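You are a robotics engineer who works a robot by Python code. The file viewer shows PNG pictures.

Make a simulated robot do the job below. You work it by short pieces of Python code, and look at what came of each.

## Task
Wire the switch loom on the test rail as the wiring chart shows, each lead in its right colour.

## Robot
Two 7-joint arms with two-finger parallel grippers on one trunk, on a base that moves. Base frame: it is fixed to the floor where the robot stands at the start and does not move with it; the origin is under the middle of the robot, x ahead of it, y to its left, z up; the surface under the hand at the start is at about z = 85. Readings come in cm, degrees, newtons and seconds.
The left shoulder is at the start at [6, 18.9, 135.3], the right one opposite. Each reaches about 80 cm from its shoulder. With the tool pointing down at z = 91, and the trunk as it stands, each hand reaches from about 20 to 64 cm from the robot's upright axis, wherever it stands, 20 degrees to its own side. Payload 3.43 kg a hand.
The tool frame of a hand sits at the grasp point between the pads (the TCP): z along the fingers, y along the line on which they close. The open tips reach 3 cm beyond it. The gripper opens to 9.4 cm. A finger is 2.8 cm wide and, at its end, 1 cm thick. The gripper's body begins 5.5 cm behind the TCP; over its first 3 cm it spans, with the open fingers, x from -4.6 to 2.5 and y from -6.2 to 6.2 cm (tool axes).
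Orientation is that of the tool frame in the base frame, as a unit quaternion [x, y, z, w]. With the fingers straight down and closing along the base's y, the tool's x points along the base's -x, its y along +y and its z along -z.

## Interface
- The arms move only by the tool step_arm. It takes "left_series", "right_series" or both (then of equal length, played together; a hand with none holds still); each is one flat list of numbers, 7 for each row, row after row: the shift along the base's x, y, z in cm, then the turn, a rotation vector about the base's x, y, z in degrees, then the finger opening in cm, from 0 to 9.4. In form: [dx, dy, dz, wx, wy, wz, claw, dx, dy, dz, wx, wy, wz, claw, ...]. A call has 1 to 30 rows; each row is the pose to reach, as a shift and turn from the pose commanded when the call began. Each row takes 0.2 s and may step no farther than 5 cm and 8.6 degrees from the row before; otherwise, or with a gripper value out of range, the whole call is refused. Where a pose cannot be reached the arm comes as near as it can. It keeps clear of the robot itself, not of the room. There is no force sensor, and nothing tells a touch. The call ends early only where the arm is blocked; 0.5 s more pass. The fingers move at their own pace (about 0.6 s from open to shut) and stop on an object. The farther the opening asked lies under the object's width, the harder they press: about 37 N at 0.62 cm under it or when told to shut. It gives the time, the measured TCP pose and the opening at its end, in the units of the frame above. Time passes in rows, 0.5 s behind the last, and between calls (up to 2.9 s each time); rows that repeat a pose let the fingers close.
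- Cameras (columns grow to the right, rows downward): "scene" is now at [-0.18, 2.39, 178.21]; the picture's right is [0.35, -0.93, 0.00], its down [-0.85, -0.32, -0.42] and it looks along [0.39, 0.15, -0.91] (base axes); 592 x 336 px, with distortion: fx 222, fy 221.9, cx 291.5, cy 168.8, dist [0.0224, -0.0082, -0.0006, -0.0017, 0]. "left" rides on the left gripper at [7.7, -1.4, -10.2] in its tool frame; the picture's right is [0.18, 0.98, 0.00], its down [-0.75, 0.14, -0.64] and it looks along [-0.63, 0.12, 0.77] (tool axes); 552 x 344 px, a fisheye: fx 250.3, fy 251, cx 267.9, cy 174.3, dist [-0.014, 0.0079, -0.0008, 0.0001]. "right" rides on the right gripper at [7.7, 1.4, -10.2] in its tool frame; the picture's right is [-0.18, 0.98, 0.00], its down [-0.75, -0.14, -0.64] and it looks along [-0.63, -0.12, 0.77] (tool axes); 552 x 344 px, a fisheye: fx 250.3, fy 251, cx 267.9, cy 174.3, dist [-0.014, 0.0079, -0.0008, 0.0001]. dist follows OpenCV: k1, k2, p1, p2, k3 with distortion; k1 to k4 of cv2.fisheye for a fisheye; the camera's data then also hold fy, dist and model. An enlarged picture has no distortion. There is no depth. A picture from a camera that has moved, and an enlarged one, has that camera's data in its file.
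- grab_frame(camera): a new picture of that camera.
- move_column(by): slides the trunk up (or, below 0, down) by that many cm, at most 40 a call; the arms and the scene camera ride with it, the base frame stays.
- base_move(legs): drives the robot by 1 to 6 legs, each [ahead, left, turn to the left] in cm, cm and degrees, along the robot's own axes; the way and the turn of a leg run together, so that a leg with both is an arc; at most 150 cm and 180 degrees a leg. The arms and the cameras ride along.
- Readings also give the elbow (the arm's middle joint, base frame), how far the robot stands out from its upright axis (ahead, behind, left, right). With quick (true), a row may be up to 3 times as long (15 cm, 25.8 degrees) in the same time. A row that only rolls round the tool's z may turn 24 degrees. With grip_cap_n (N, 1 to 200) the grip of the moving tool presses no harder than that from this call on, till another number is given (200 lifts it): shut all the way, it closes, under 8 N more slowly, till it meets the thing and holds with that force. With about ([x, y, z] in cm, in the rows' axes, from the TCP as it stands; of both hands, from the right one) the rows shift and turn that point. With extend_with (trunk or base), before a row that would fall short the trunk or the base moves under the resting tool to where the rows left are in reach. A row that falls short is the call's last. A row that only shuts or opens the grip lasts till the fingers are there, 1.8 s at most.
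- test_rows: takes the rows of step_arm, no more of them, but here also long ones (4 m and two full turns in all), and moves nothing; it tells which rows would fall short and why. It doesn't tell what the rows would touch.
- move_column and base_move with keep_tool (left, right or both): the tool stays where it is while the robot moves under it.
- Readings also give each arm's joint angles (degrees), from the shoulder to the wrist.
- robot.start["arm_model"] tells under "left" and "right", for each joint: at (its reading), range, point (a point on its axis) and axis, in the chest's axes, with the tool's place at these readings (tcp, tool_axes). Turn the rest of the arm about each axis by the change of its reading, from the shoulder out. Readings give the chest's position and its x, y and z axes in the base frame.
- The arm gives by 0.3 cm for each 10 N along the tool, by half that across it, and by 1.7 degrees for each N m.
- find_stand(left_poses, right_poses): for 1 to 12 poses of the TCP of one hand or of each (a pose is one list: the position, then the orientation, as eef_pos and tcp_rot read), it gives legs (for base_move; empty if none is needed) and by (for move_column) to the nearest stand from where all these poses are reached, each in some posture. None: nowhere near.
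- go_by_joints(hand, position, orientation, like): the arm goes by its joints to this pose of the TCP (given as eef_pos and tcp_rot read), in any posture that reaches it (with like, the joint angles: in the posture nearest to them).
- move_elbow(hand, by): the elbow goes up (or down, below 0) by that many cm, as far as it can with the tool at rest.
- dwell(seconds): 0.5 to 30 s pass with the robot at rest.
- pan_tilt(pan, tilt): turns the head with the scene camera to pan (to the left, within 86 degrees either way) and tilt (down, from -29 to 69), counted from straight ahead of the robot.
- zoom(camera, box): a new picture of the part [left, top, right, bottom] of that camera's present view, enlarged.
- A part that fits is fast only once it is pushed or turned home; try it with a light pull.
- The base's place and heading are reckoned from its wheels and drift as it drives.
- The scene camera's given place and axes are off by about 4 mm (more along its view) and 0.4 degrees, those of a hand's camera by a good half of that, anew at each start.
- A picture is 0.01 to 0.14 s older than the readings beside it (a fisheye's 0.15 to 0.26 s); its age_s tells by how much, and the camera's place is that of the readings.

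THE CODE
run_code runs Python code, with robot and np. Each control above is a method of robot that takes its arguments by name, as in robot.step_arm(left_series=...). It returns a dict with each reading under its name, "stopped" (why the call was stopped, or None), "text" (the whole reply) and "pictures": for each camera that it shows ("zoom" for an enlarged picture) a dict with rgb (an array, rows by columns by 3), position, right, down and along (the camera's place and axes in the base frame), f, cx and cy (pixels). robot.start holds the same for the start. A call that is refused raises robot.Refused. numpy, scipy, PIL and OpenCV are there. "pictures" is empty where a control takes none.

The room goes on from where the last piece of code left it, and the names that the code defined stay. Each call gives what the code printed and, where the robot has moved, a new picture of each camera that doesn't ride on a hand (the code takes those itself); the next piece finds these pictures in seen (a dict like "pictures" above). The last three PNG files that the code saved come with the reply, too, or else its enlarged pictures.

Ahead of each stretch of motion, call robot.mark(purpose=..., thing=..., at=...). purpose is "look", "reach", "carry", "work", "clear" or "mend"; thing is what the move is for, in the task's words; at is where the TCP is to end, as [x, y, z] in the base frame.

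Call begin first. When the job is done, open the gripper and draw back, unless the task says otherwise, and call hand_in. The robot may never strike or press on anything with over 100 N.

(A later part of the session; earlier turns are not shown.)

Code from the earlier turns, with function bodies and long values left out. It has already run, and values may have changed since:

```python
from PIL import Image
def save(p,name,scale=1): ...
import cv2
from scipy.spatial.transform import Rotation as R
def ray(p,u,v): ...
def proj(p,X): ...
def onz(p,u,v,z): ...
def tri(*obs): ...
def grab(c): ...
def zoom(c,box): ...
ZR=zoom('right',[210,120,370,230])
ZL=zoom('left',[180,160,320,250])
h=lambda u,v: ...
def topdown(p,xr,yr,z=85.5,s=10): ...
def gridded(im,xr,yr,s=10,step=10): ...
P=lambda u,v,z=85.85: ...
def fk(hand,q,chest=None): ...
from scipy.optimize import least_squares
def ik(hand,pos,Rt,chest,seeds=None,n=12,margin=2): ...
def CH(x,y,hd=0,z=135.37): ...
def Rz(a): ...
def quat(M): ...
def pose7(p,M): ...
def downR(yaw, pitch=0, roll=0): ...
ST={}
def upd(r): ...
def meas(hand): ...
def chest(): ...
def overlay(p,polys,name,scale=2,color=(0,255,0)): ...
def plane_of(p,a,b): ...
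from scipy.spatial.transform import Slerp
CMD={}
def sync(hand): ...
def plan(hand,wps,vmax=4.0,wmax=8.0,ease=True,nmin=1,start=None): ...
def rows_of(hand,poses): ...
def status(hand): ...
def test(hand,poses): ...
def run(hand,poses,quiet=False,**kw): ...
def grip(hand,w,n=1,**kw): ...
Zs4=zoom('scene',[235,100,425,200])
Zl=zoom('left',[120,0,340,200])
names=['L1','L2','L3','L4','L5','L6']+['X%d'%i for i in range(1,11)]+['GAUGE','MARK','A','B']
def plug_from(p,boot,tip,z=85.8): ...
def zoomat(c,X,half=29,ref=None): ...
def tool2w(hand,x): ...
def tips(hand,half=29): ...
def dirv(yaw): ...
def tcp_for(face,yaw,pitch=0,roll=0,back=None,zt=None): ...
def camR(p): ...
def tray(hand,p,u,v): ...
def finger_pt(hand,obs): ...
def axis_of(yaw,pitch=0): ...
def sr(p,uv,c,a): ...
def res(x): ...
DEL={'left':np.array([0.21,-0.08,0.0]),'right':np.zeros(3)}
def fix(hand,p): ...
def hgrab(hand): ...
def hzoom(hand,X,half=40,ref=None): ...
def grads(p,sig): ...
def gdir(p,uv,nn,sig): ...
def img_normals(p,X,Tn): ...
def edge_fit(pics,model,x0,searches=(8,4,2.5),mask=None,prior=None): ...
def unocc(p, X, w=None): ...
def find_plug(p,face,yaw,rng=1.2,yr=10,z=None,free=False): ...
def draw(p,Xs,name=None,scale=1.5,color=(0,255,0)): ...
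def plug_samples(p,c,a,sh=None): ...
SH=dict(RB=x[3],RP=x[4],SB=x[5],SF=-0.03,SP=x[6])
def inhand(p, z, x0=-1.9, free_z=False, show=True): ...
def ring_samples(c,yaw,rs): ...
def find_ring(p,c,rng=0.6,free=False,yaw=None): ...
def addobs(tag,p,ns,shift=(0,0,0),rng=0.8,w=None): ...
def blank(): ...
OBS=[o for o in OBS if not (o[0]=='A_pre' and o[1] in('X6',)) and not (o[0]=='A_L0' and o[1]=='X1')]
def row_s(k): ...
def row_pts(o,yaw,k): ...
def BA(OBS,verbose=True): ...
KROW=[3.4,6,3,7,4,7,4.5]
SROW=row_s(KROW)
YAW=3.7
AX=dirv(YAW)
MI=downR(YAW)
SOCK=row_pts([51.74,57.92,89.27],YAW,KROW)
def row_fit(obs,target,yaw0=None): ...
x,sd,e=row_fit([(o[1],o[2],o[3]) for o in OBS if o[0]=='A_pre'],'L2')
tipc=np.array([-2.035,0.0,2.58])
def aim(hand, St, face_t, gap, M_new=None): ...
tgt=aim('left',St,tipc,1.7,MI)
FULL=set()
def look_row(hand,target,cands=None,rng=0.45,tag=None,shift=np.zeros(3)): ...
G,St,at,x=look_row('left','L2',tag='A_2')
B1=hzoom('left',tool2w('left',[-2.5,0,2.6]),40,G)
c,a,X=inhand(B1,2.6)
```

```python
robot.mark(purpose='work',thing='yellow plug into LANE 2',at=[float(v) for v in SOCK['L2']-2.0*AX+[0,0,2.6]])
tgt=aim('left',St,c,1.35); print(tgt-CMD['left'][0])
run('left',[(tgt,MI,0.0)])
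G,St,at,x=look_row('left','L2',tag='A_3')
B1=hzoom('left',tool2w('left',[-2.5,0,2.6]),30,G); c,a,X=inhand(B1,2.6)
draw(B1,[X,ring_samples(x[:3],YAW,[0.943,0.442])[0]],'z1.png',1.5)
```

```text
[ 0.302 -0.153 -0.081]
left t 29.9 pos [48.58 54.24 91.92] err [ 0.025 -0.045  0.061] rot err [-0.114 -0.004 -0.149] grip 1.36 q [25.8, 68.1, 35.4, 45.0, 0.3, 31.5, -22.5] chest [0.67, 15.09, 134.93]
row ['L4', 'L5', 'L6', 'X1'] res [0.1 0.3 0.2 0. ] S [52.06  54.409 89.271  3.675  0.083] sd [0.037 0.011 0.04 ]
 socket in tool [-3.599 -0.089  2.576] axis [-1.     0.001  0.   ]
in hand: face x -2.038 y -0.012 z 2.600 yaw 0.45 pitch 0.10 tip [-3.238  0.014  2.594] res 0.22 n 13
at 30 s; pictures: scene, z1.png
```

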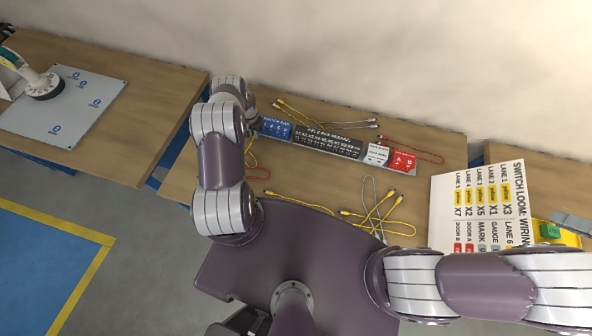

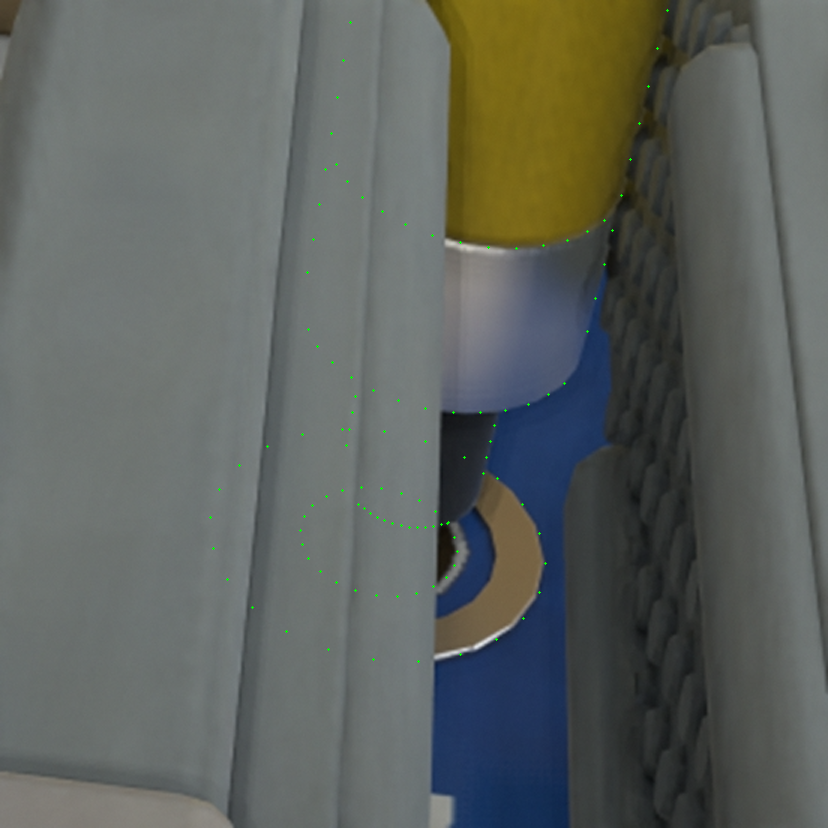

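```python
r=robot.grab_frame(camera='left'); print({k:v for k,v in r.items() if k!='pictures'})
G,St,at,x=look_row('left','L2',tag='A_3b')
OBS=[o for o in OBS if o[0] not in('A_2','A_3')]
B1=hzoom('left',tool2w('left',[-2.5,0,2.6]),30,G); c,a,X=inhand(B1,2.39)
draw(B1,[X,ring_samples(x[:3],YAW,[0.943,0.442])[0]],'z1.png',1.5)
print(G['T'],CMD['left'][0])
```

```text
{'stopped': None, 'text': 'taken', 'taken': ''}
row ['L4', 'L5', 'L6', 'X1'] res [0.1 0.3 0.2 0. ] S [52.059 54.409 89.27   3.676  0.082] sd [0.037 0.011 0.04 ]
 socket in tool [-3.598 -0.089  2.576] axis [-1.     0.001  0.   ]
in hand: face x -1.878 y -0.028 z 2.390 yaw 0.41 pitch -1.01 tip [-3.077 -0.006  2.444] res 0.27 n 13
[48.461 54.27  91.845] [48.555 54.285 91.859]
at 30 s; pictures: z1.png
```

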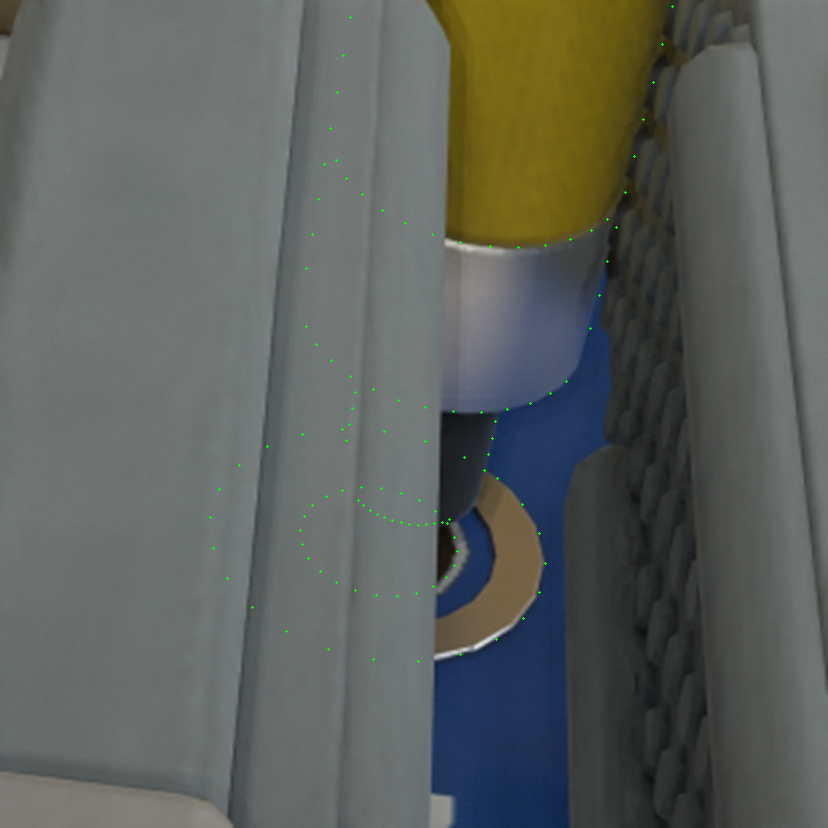

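```python
r=upd(robot.dwell(seconds=0.5)); status('left')
G,St,at,x=look_row('left','L2',tag='A_4')
B1=hzoom('left',tool2w('left',[-2.5,0,2.6]),30,G); c,a,X=inhand(B1,2.39)
draw(B1,[X,ring_samples(x[:3],YAW,[0.943,0.442])[0]],'z1.png',1.5)
print(G['T'],CMD['left'][0],G['age_s'])
```

```text
left t 30.4 pos [48.58 54.24 91.93] err [ 0.025 -0.045  0.071] rot err [-0.114 -0.004 -0.149] grip 1.36 q [25.8, 68.0, 35.4, 45.0, 0.3, 31.4, -22.6] chest [0.66, 15.09, 134.93]
skip L4 0.7091122377245298 48
skip L5 0.7844151537125403 48
row ['L6', 'X1'] res [0. 0.] S [51.955 54.466 89.276  3.587  0.046] sd [0.096 0.055 0.098]
 socket in tool [-3.495 -0.027  2.592] axis [-1.    -0.     0.001]
in hand: face x -1.879 y -0.032 z 2.390 yaw 0.51 pitch -1.09 tip [-3.078 -0.005  2.449] res 0.30 n 13
[48.461 54.27  91.863] [48.555 54.285 91.859] 0.193
at 30 s; pictures: scene, z1.png
```

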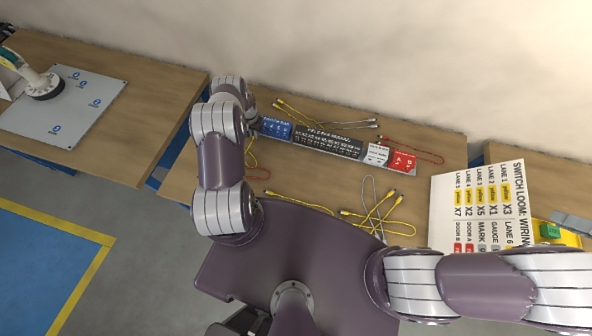

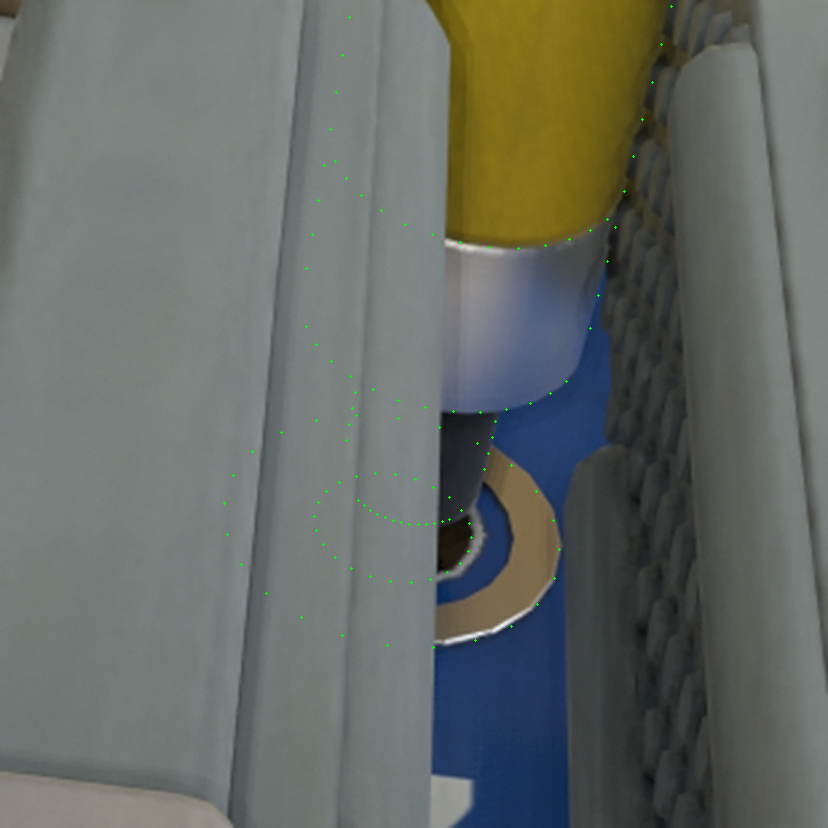

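```python
OBS=[o for o in OBS if o[0] not in('A_3b','A_4','A_pre')]
G=hgrab('left'); obs=[]
for n in ('L4','L5','L6','X1','X2'):
    Zk=hzoom('left',SOCK[n],29,G); c_,er,k=find_ring(Zk,SOCK[n],0.4,free=True); print(n,c_); 
    if k>=30: obs.append((n,Zk,proj(Zk,c_)))
x,sd,e=row_fit(obs,'L2'); print(x,sd,e,(x[:3]-G['T'])@G['Rt'])
OBS+=[('A_4',)+o for o in obs]
xb=BA(OBS)
B=fix('left',Zl);B['w']=9.4
for f0,y0 in (((50.45,74.95,85.75),64.4),((47.08,76.63,85.75),64.4),((35.44,71.75,85.75),63.7)):
    Zk=hzoom('left',np.array(f0)-1.5*dirv(y0),29,G)
    f1,y1=find_plug(Zk,f0,y0); f2,y2=find_plug(B,f0,y0,rng=0.6)
    def mod(p,x):
        sh={k:v*x[4] for k,v in SH.items()}; return plug_samples(p,x[:3],axis_of(x[3]),sh)
    def mod1(p,x): return mod(p,[*x[:3],x[3],1.0])
    print('  size-only now',edge_fit([Zk],mod1,[*f1,y1],searches=(4,3),mask=unocc))
    print('  two views',tri((Zk,*proj(Zk,f1)),(B,*proj(B,f2))))
save(G,'left.png',2)
```

```text
radii [0.95  0.451] 0.4974161810937392 48
L4 [52.403 47.664 89.23 ]
 radii [0.951 0.451] 0.39288781474662515 48
L5 [52.623 44.259 89.227]
 radii [0.953 0.45 ] 0.3144995144242511 48
L6 [52.843 40.857 89.226]
 radii [0.954 0.446] 0.3710456502547932 47
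X1 [53.233 34.837 89.217]
 radii [0.955 0.442] 0.4557338963659936 48
X2 [53.426 31.841 89.226]
[51.932 54.465 89.268  3.671  0.   ] [0.031 0.01  0.034 0.077 0.084] [0.023 0.083 0.102 0.112 0.103] [-3.472 -0.026  2.6  ]
row [51.781 57.871 89.24   3.655  3.409  6.017  3.006  7.011  3.996  7.01   4.504] 
 sd [0.159 0.126 0.16  0.219 0.017 0.03  0.014 0.064 0.035 0.048 0.04 ]
cams [[-0.003  0.005  0.002 -0.044 -0.007  0.021]
 [-0.004 -0.106 -0.046  0.08   0.012 -0.089]
 [-0.029 -0.015  0.018 -0.008  0.014 -0.122]]
stands ['0'] [ 0.22  -0.126 -0.02 ]
0_L [ 0.007  0.002  0.005  0.009 -0.014 -0.001]
0_R [-0.014  0.002 -0.004 -0.007  0.02   0.017]
A_4 [ 0.015 -0.001 -0.001 -0.006 -0.006  0.012]
A_L0 [-0.009 -0.004 -0.     0.001  0.01  -0.016]
A_S [ 0.     0.002 -0.    -0.006 -0.001  0.009]
px res [] 0.0985966478869966
plug [50.49  74.656 85.75 ] yaw 64.1 res 0.48 n 69
plug [50.348 74.939 85.75 ] yaw 64.5 res 0.22 n 73
  size-only now (array([50.588, 74.876, 85.597, 64.076]), 0.27816791836713395, 69)
  two views (array([50.644, 75.026, 85.466]), [0.02, 0.02])
plug [47.129 76.312 85.75 ] yaw 64.1 res 0.48 n 69
plug [46.963 76.587 85.75 ] yaw 64.5 res 0.27 n 75
  size-only now (array([47.169, 76.441, 85.665, 63.939]), 0.2651511231981668, 70)
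  two views (array([47.22 , 76.682, 85.483]), [0.02, 0.02])
plug [35.665 73.293 85.75 ] yaw 108.1 res 0.16 n 4
plug [35.272 71.767 85.75 ] yaw 65.5 res 0.23 n 70
  size-only now (array([ 35.618,  73.294,  85.767, 108.107]), 1.2115915474231187e-06, 2)
  two views (array([35.521, 72.025, 86.241]), [0.55, 0.55])
at 30 s; pictures: left.png
```

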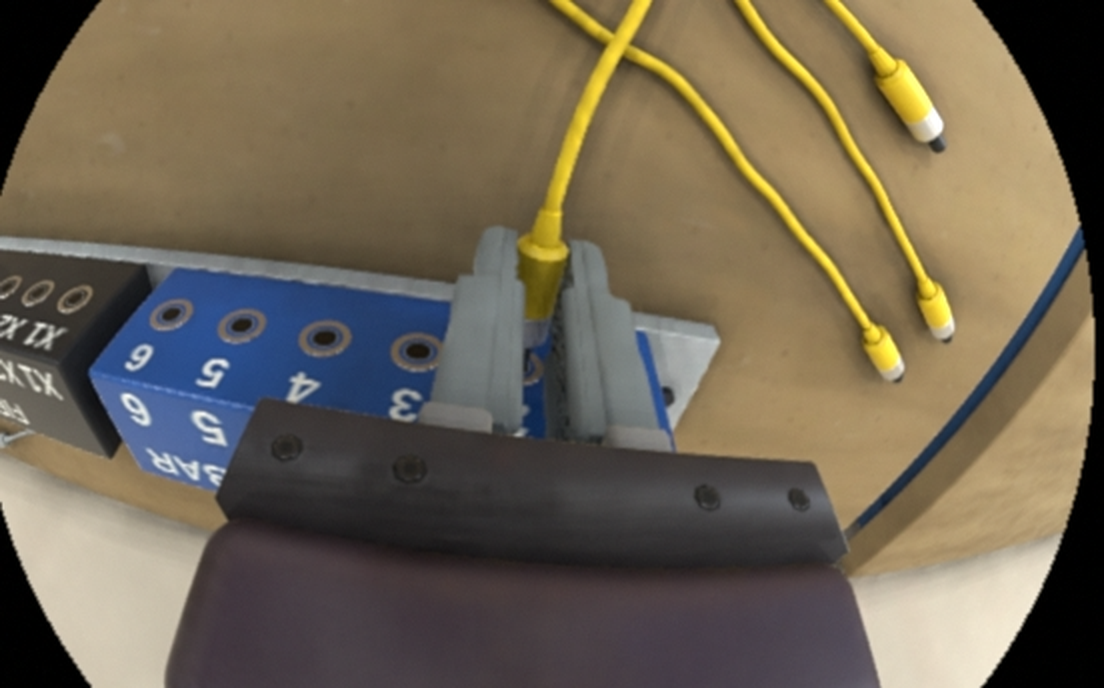

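```python
RING=dict(Ro=0.95,Rh=0.449)
def hold(ps,n=2): return list(ps)+[ps[-1]]*n
St=(x[:3]-G['T'])@G['Rt']; ft=np.array([-2.0,0.0,2.55])
p0=CMD['left'][0]; tgt=aim('left',St,ft,0.75); print(tgt-p0)
lat=(tgt-p0)-((tgt-p0)@AX)*AX
run('left',hold([(p0+lat+0.15*AX,MI,0.0),(tgt-0.3*AX,MI,0.0),(tgt,MI,0.0)]))
def look_row(hand,target,cands=None,rng=0.45,tag=None,shift=np.zeros(3),verbose=True):
    G=hgrab(hand); obs=[]
    cands=cands or sorted([n for n in names if n not in FULL],key=lambda n:abs(SROW[n]-SROW[target]))
    for n in cands:
        if len(obs)>=6 or abs(SROW[n]-SROW[target])>27: break
        X,_=ring_samples(SOCK[n]+shift,YAW,[1.05]); uv=proj(G,X)
        if unocc(G,X).mean()<0.9 or uv[:,0].min()<14 or uv[:,0].max()>538 or uv[:,1].min()<6 or np.hypot(uv[:,0]-268,uv[:,1]-174).max()>272: continue
        Zk=hzoom(hand,SOCK[n]+shift,29,G); c,er,k=find_ring(Zk,SOCK[n]+shift,rng)
        if k>=30 and er<0.8: obs.append((n,Zk,proj(Zk,c)))
        else: print('skip',n,round(er,2),k)
    x,sd,e=row_fit(obs,target)
    while e.max()>1.2 and len(obs)>3:
        obs=[o for o,k in zip(obs,e) if k<e.max()]; x,sd,e=row_fit(obs,target)
    if tag: OBS.extend([(tag,)+o for o in obs])
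    St=(x[:3]-G['T'])@G['Rt']; at=G['Rt'].T@dirv(x[3])
    if verbose: print('row',[o[0] for o in obs],'res',e.round(1),'S',x,'sd',sd[:3]); print(' socket in tool',St,'axis',at)
    return G,St,at,x
G,St,at,x=look_row('left','L2',tag='A_5')
B1=hzoom('left',tool2w('left',[-2.5,0,2.6]),30,G); c,a,X=inhand(B1,2.55)
draw(B1,[X,ring_samples(x[:3],YAW,[0.95,0.449])[0]],'z1.png',1.5)
```

```text
[ 0.722  0.021 -0.05 ]
left t 31.5 pos [49.16 54.37 91.79] err [-0.117  0.064 -0.019] rot err [-0.118  0.111 -0.149] grip 1.36 q [25.4, 69.8, 33.9, 43.4, 0.2, 33.0, -22.1] chest [0.61, 15.09, 134.93]
row ['L4', 'L5', 'L6', 'X1'] res [0.1 0.1 0.1 0.2] S [52.051 54.683 89.332  3.653 -0.175] sd [0.036 0.011 0.042]
 socket in tool [-2.921 -0.019  2.536] axis [-1.     0.    -0.001]
in hand: face x -2.005 y -0.043 z 2.550 yaw 1.47 pitch -0.40 tip [-3.203  0.039  2.572] res 0.38 n 12
at 32 s; pictures: scene, z1.png
```

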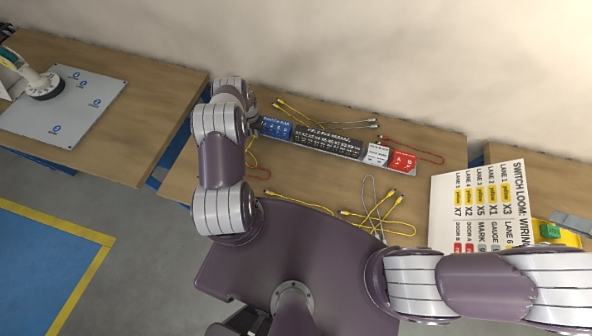

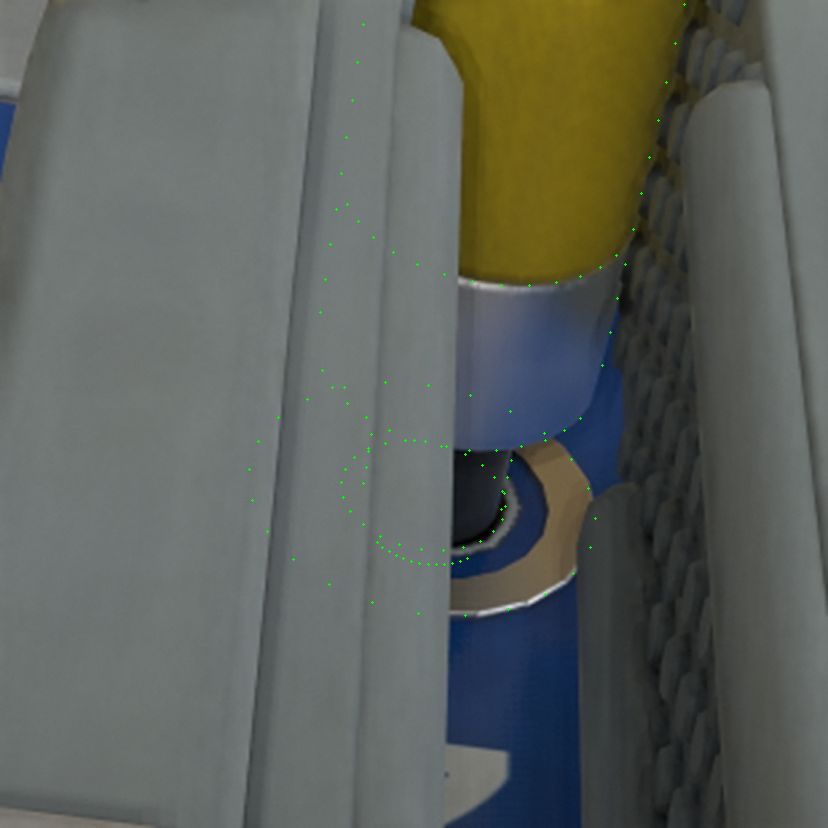

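```python
p0=CMD['left'][0]
run('left',hold([(p0+k*AX,MI,0.0) for k in (0.35,0.7,0.95)]))
G,St,at,x=look_row('left','L2',tag='A_6')
B1=hzoom('left',tool2w('left',[-2.0,0,2.6]),34,G); c,a,X=inhand(B1,2.55)
draw(B1,[ring_samples(x[:3],YAW,[0.95])[0]],'z1.png',1.5)
```

```text
left t 32.6 pos [49.39 54.36 91.93] err [-0.835 -0.007  0.121] rot err [-0.362  0.562 -0.145] grip 1.36 q [25.1, 72.0, 31.8, 41.6, 0.0, 35.3, -21.7] chest [0.56, 15.01, 134.93]
skip L4 1.06 46
skip L5 0.84 45
row ['L6', 'X1'] res [0. 0.] S [52.096 54.578 89.335  3.701  0.002] sd [0.09  0.058 0.1  ]
 socket in tool [-2.386  0.027  2.461] axis [-1.     0.002 -0.009]
in hand: face x -2.003 y -0.035 z 2.550 yaw 0.95 pitch -0.08 tip [-3.203  0.018  2.555] res 0.37 n 12
at 33 s; pictures: scene, z1.png
```

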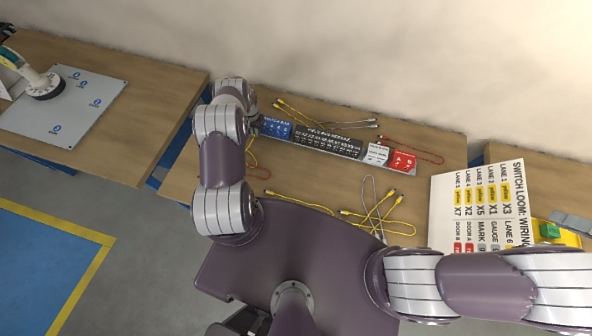

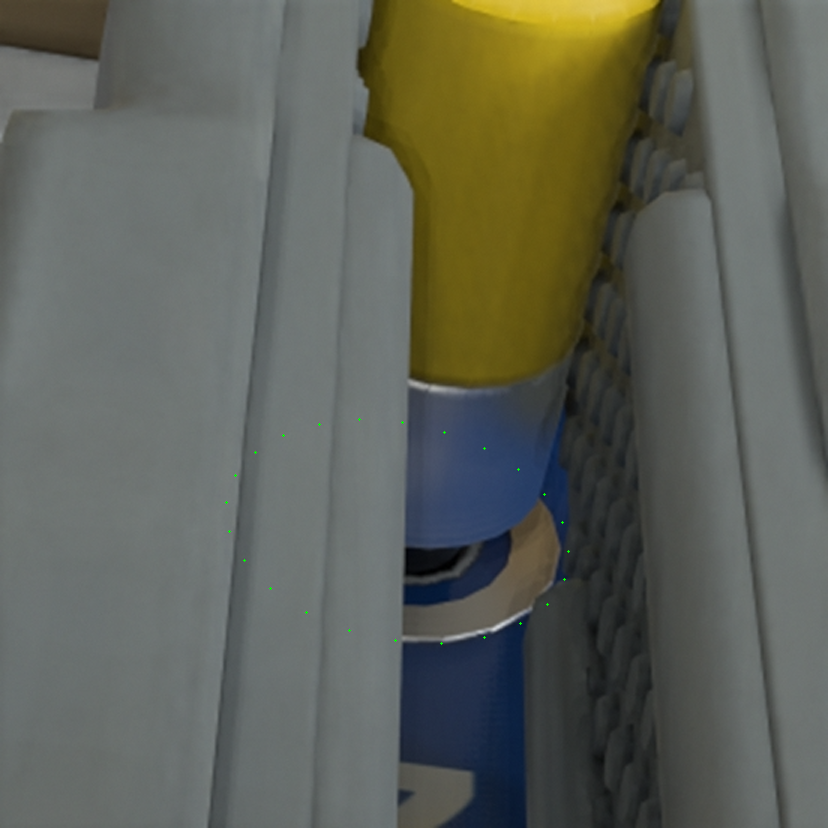

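```python
G=hgrab('left')
Zk=hzoom('left',SOCK['L4'],18,G); c_,er,k=find_ring(Zk,SOCK['L4'],0.4,free=True)
Zk2=hzoom('left',SOCK['L2'],22,G)
Image.fromarray(np.hstack([draw(Zk,[ring_samples(c_,YAW,[0.95,0.449])[0]],scale=1.3),draw(Zk2,[],scale=1.3)])).save('z1.png')
Zs=zoom('scene',[232,100,292,150]); save(Zs,'z2.png',1.5)
```

```text
radii [0.932 0.442] 0.4728419246224498 48
at 33 s; pictures: z1.png, z2.png
```

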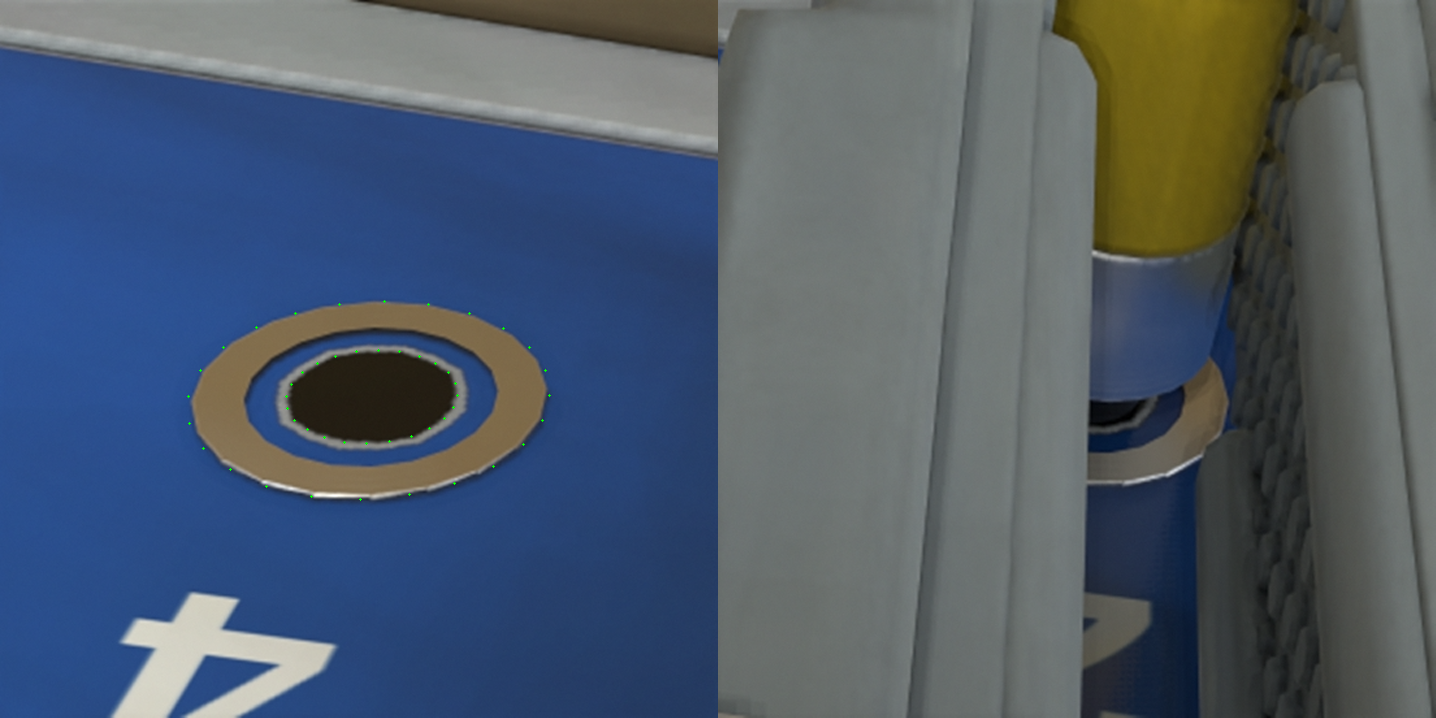

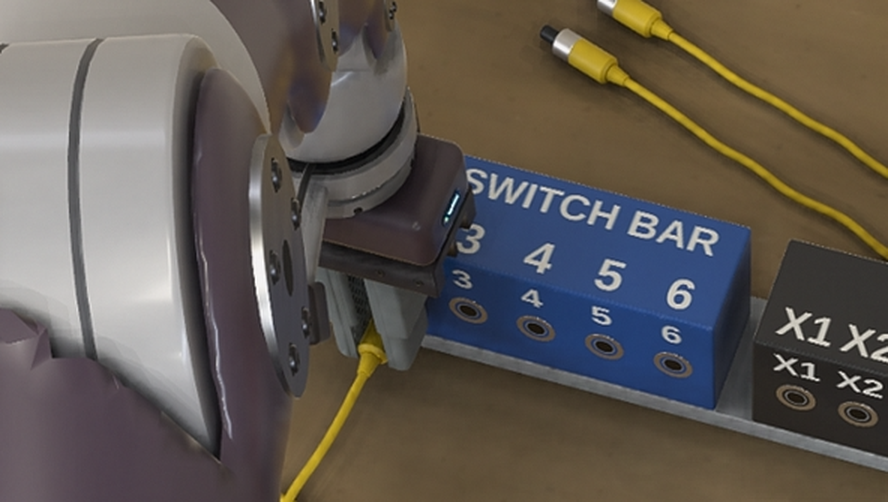

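```python
def find_ring(p,c,rng=0.6,yaw=None):
    yaw=YAW if yaw is None else yaw
    e=dirv(yaw+90); up=np.array([0,0,1.]); rs=np.array([RING['Ro'],RING['Rh']])
    X,Tn=ring_samples(c,yaw,rs); _,nn=img_normals(p,X,Tn)
    pxcm=p['f']/np.linalg.norm(c-p['position'])
    gs=np.arange(-rng,rng+.01,0.04); off=(gs[:,None,None]*e+1.5*gs[None,:,None]*up).reshape(-1,3)
    uv=proj(p,(X[None]+off[:,None]).reshape(-1,3)).reshape(len(off),len(X),2)
    sc=np.sqrt(gdir(p,uv,nn[None],max(1.0,round(0.025*pxcm,1)))).sum(1); c1=c+off[sc.argmax()]
    S_=max(1.5,0.05*pxcm)
    x,er,n=edge_fit([p],lambda p,x:ring_samples(c1+x[0]*e+x[1]*up,yaw,rs*x[2]),[0,0,1],searches=(S_,S_*.7,S_*.6),mask=unocc,prior=lambda x:[(x[2]-1)*20])
    return c1+x[0]*e+x[1]*up,er,n
OBS=[o for o in OBS if o[0]!='A_6']
G,St,at,x=look_row('left','L2',tag='A_6')
B1=hzoom('left',tool2w('left',[-2.0,0,2.6]),34,G)
draw(B1,[ring_samples(x[:3],YAW,[0.95,0.449])[0]],'z1.png',1.5); print(G['T'],CMD['left'][0])
```

```text
row ['L4', 'L5', 'L6', 'X1'] res [0.1 0.1 0.1 0.2] S [52.15  54.532 89.263  3.645 -0.091] sd [0.034 0.011 0.041]
 socket in tool [-2.437 -0.023  2.533] axis [-1.     0.001 -0.009]
[49.738 54.411 91.818] [50.225 54.367 91.809]
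at 33 s; pictures: z1.png
```

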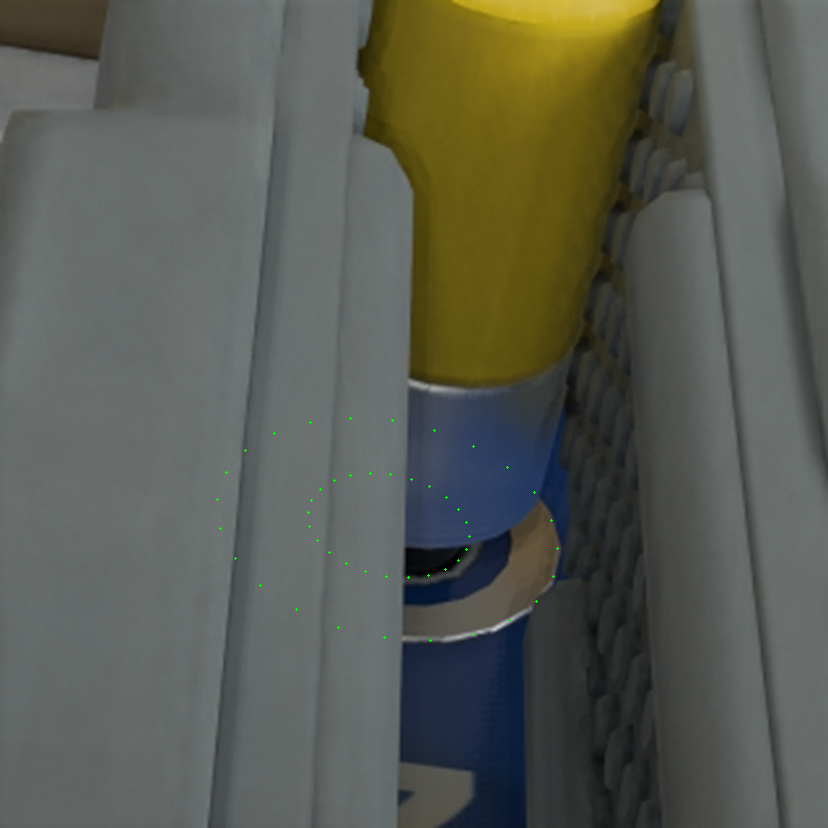

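```python
for q in ([25.8,68.0,35.4,45.0,0.3,31.4,-22.6],[25.4,69.8,33.9,43.4,0.2,33.0,-22.1],[25.1,72.0,31.8,41.6,0.0,35.3,-21.7]): print(fk('left',q,CH(0.62,15.09,-0.17,134.93))[0])
p0=CMD['left'][0]
run('left',hold([(p0+k*AX,MI,0.0) for k in (0.15,0.3)]))
print(fk('left',ST['left_joint angles'],CH(0.62,15.09,-0.17,134.93))[0],ST['chest axes'])
G,St,at,x=look_row('left','L2',tag='A_7')
B1=hzoom('left',tool2w('left',[-2.0,0,2.6]),34,G); c,a,X=inhand(B1,2.55)
draw(B1,[ring_samples(x[:3],YAW,[0.95])[0]],'z1.png',1.5); print(G['T'],CMD['left'][0])
```

```text
[48.605 53.923 92.237]
[49.2   53.863 92.09 ]
[49.816 53.92  92.022]
left t 33.5 pos [49.97 54.37 91.79] err [-0.554 -0.016 -0.019] rot err [-0.133  0.569 -0.145] grip 1.36 q [24.9, 72.9, 30.9, 40.7, -0.1, 36.0, -21.3] chest [0.61, 15.04, 134.93]
[50.298 53.982 92.072] [[1.0, 0.003, 0.0], [-0.003, 1.0, 0.0008], [0.0, -0.0008, 1.0]]
row ['L4', 'L5', 'L6', 'X1'] res [0.  0.  0.2 0.2] S [52.017 54.517 89.229  3.665 -0.055] sd [0.033 0.011 0.041]
 socket in tool [-1.953 -0.013  2.517] axis [-1.     0.    -0.009]
in hand: face x -2.017 y -0.071 z 2.550 yaw -1.63 pitch 4.37 tip [-3.207 -0.162  2.305] res 0.35 n 11
[50.088 54.41  91.763] [50.524 54.386 91.809]
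at 35 s; pictures: scene, z1.png
```

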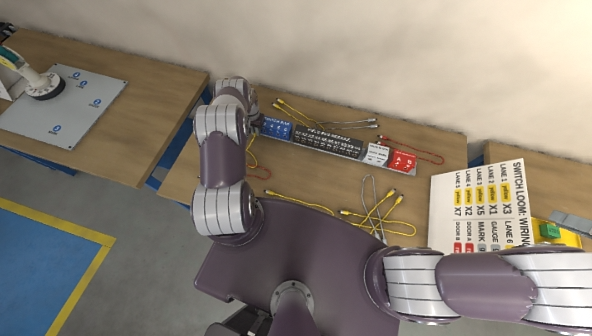

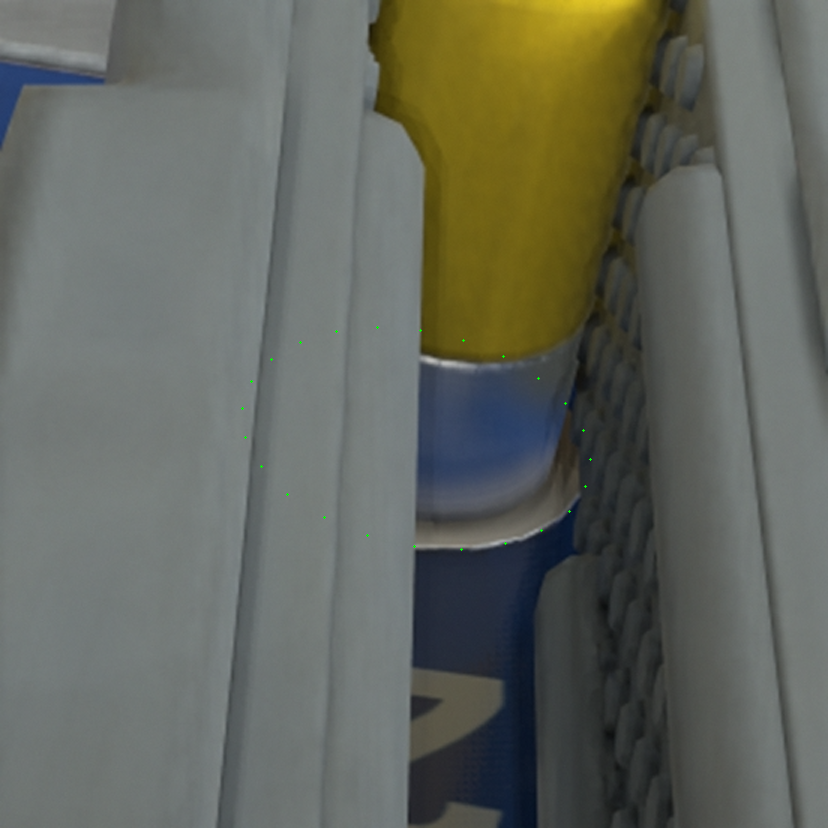

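```python
p0=CMD['left'][0]
run('left',hold([(p0-k*AX,MI,0.0) for k in (0.35,0.68)]))
G,St,at,x=look_row('left','L2',tag='A_8')
B1=hzoom('left',tool2w('left',[-2.0,0,2.6]),34,G)
draw(B1,[ring_samples(x[:3],YAW,[0.95])[0]],'z1.png',1.5); print(G['T'],CMD['left'][0])
```

```text
left t 35.6 pos [49.93 54.38 91.75] err [ 0.084  0.037 -0.059] rot err [ 0.011 -0.343 -0.149] grip 1.36 q [25.2, 71.1, 32.6, 42.2, 0.4, 33.8, -22.1] chest [0.86, 15.05, 134.84]
row ['L4', 'L5', 'L6', 'X1'] res [0.  0.1 0.  0.1] S [52.019 54.466 89.252  3.802 -0.13 ] sd [0.034 0.011 0.041]
 socket in tool [-1.941 -0.011  2.494] axis [-1.     0.003  0.006]
[50.066 54.356 91.734] [49.846 54.343 91.809]
at 36 s; pictures: scene, z1.png
```

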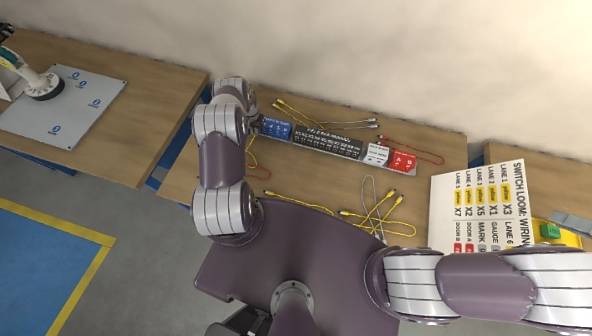

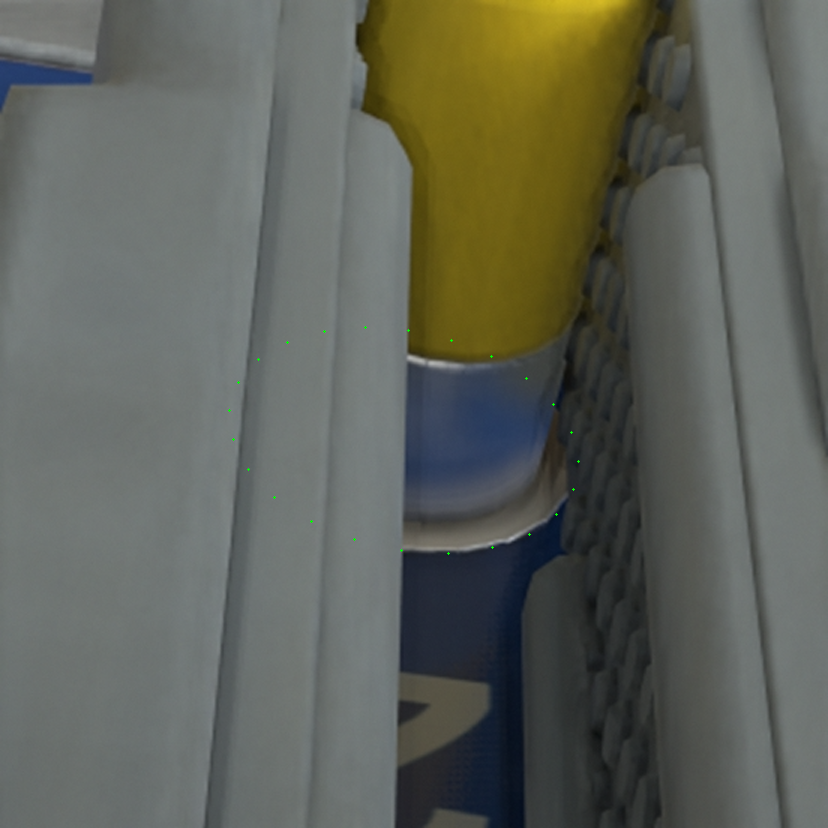

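```python
FULL.add('L2'); ZP=85.6; ZT=2.47
G=hgrab('left')
f0,y0,L_=plug_from(G,h(878,50),h(940,150),ZP); print(f0,y0,L_)
def plan2(hand,wps,settle=True,**kw):
    ps=plan(hand,wps,**kw)
    if settle:
        a=ps[-2] if len(ps)>1 else (kw.get('start') or CMD[hand]); b=ps[-1]
        mid=(a[0]+0.85*(b[0]-a[0]),Slerp([0,1],R.from_matrix([a[1],b[1]]))(0.85).as_matrix(),b[2])
        ps=ps[:-1]+[mid,b,b]
    return ps
def release_to(hand,face,yaw,thing,via=(),w=3.0,pitch=0,roll=0,hover=5.0,wrel=1.95,dry=False):
    p0,M0,_=CMD[hand]
    p,M=tcp_for(face,yaw,pitch,roll); hv=p-hover*M[:,2]
    up=p0-3.0*M0[:,2]-0.15*AX
    ps1=[(p0,M0,wrel),(p0-0.8*M0[:,2],M0,wrel)]
    mids=[(np.array(v[0],float),v[1],w) for v in via]
    if not via:
        m=(up+hv)/2; m[2]=max(up[2],hv[2])+min(4,0.12*np.linalg.norm(hv-up)); mids=[(m,Slerp([0,1],R.from_matrix([M0,M]))(0.5).as_matrix(),w)]
    ps2=plan2(hand,[(up,M0,wrel)]+mids+[(hv,M,w)],start=ps1[-1],vmax=4.2,wmax=8)
    t=test(hand,ps1+ps2)
    if dry or 'every row' not in t: return False
    robot.mark(purpose='clear',thing='plug in its socket',at=[float(v) for v in up])
    run(hand,ps1[:1],quiet=True)
    robot.mark(purpose='reach',thing=thing,at=[float(v) for v in p])
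    return run(hand,ps1[1:]+ps2)
def see_plug(hand,face,yaw,rng=1.2,yr=10,name='z1.png',half=55):
    G=hgrab(hand); Z=hzoom(hand,np.array(face)-1.5*dirv(yaw),half,G)
    f,y=find_plug(Z,face,yaw,rng,yr)
    Z2=hzoom(hand,f-1.2*dirv(y),34,G)
    x,e,n=edge_fit([Z2],lambda p,x:plug_samples(p,x[:3],axis_of(x[3],x[4])),[*f,y,0],searches=(8,4,2.5),mask=unocc,prior=lambda x:[x[4]*0.5]); print(' free',x,round(e,2),n)
    x,e,n=edge_fit([Z2],lambda p,x:plug_samples(p,x[:3],axis_of(x[3])),x[:4],searches=(3,2.5),mask=unocc); print(' level',x,round(e,2),n)
    ft=(x[:3]-G['T'])@G['Rt']; pc,Mc,_=CMD[hand]; fc=pc+G['Rt']@ft
    a=cv2.resize(G['rgb'],(883,550),interpolation=cv2.INTER_CUBIC)
    Image.fromarray(np.hstack([a,draw(Z,[plug_samples(Z,x[:3],dirv(x[3]))[0]],scale=1)[:550]])).save(name)
    print(' by command frame',fc)
    return fc,x[3]
release_to('left',f0,y0,'yellow lead, other plug, for X1')
face,yaw=see_plug('left',f0,y0)
```

```text
[40.751 67.969 85.6  ] 68.58037133556775 5.432162064040189
every row is in reach
left t 39.0 pos [40.1  66.24 93.16] err [0.043 0.04  0.09 ] rot err [-0.065  0.095 -0.088] grip 2.98 q [43.8, 65.9, 35.3, 47.3, 0.1, 31.6, 24.5] chest [0.69, 15.08, 134.95]
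plug [39.396 68.557 85.6  ] yaw 77.6 res 0.41 n 50
 free [39.345 68.169 86.222 75.853 -1.835] 0.54 49
 level [39.349 68.317 85.985 75.633] 0.76 54
 by command frame [39.231 68.129 85.977]
at 39 s; pictures: scene, z1.png
```

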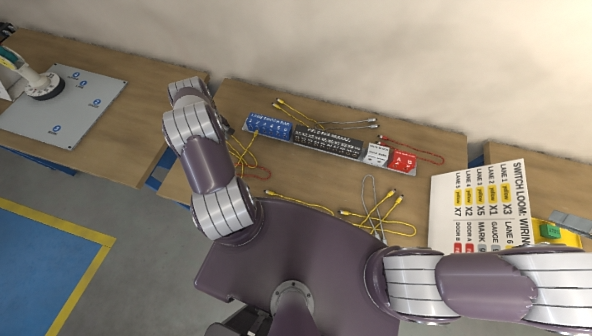

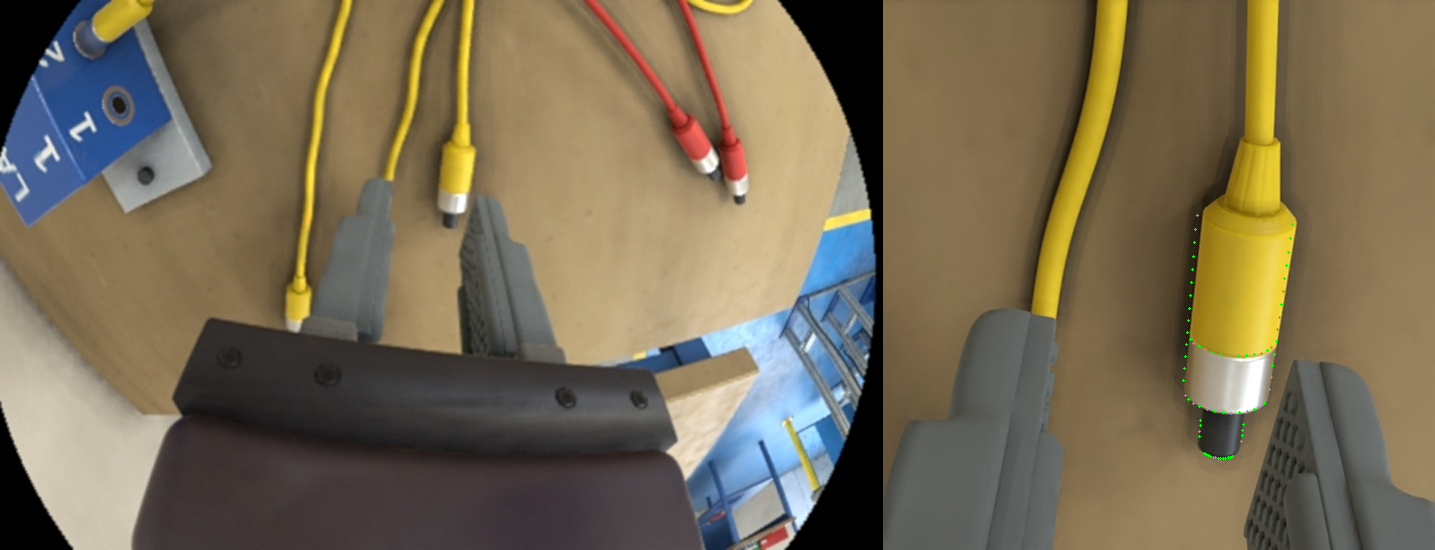

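```python
def see_plug(hand,face,yaw,rng=1.6,yr=15,name='z1.png',half=55,z=None):
    G=hgrab(hand); Z=hzoom(hand,np.array(face)-1.5*dirv(yaw),half,G)
    f,y=find_plug(Z,face,yaw,rng,yr,z=z)
    Z2=hzoom(hand,f-1.2*dirv(y),34,G); best=None
    for dy in (0,-3,3):
        f_=f-1.5*dirv(y)+1.5*dirv(y+dy)
        r=edge_fit([Z2],lambda p,x:plug_samples(p,x[:3],axis_of(x[3])),[*f_,y+dy],searches=(10,6,4,2.5),mask=unocc,prior=lambda x:[(x[2]-f[2])*3])
        if best is None or r[1]/r[2]<best[1]/best[2]: best=r
    x,e,n=best; print(' level',x,round(e,2),n)
    x2,e,n=edge_fit([Z2],lambda p,x:plug_samples(p,x[:3],axis_of(x[3],x[4])),[*x,0],searches=(4,2.5),mask=unocc,prior=lambda x:[x[4]*0.3]); print(' free',x2,round(e,2),n)
    ft=(x[:3]-G['T'])@G['Rt']; pc,Mc,_=CMD[hand]; fc=pc+G['Rt']@ft
    a=cv2.resize(G['rgb'],(883,550),interpolation=cv2.INTER_CUBIC)
    Image.fromarray(np.hstack([a,draw(Z,[plug_samples(Z,x[:3],dirv(x[3]))[0]],scale=1)[:550]])).save(name)
    print(' by command frame',fc)
    return fc,x[3]
face,yaw=see_plug('left',[39.4,68.5,85.6],79,rng=0.8,yr=7.5)
```

```text
plug [39.36  68.557 85.6  ] yaw 74.4 res 0.29 n 75
 level [39.359 68.519 85.649 74.417] 0.25 75
 free [39.36  68.53  85.633 74.397  0.157] 0.25 75
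 by command frame [39.242 68.332 85.641]
at 39 s; pictures: z1.png
```

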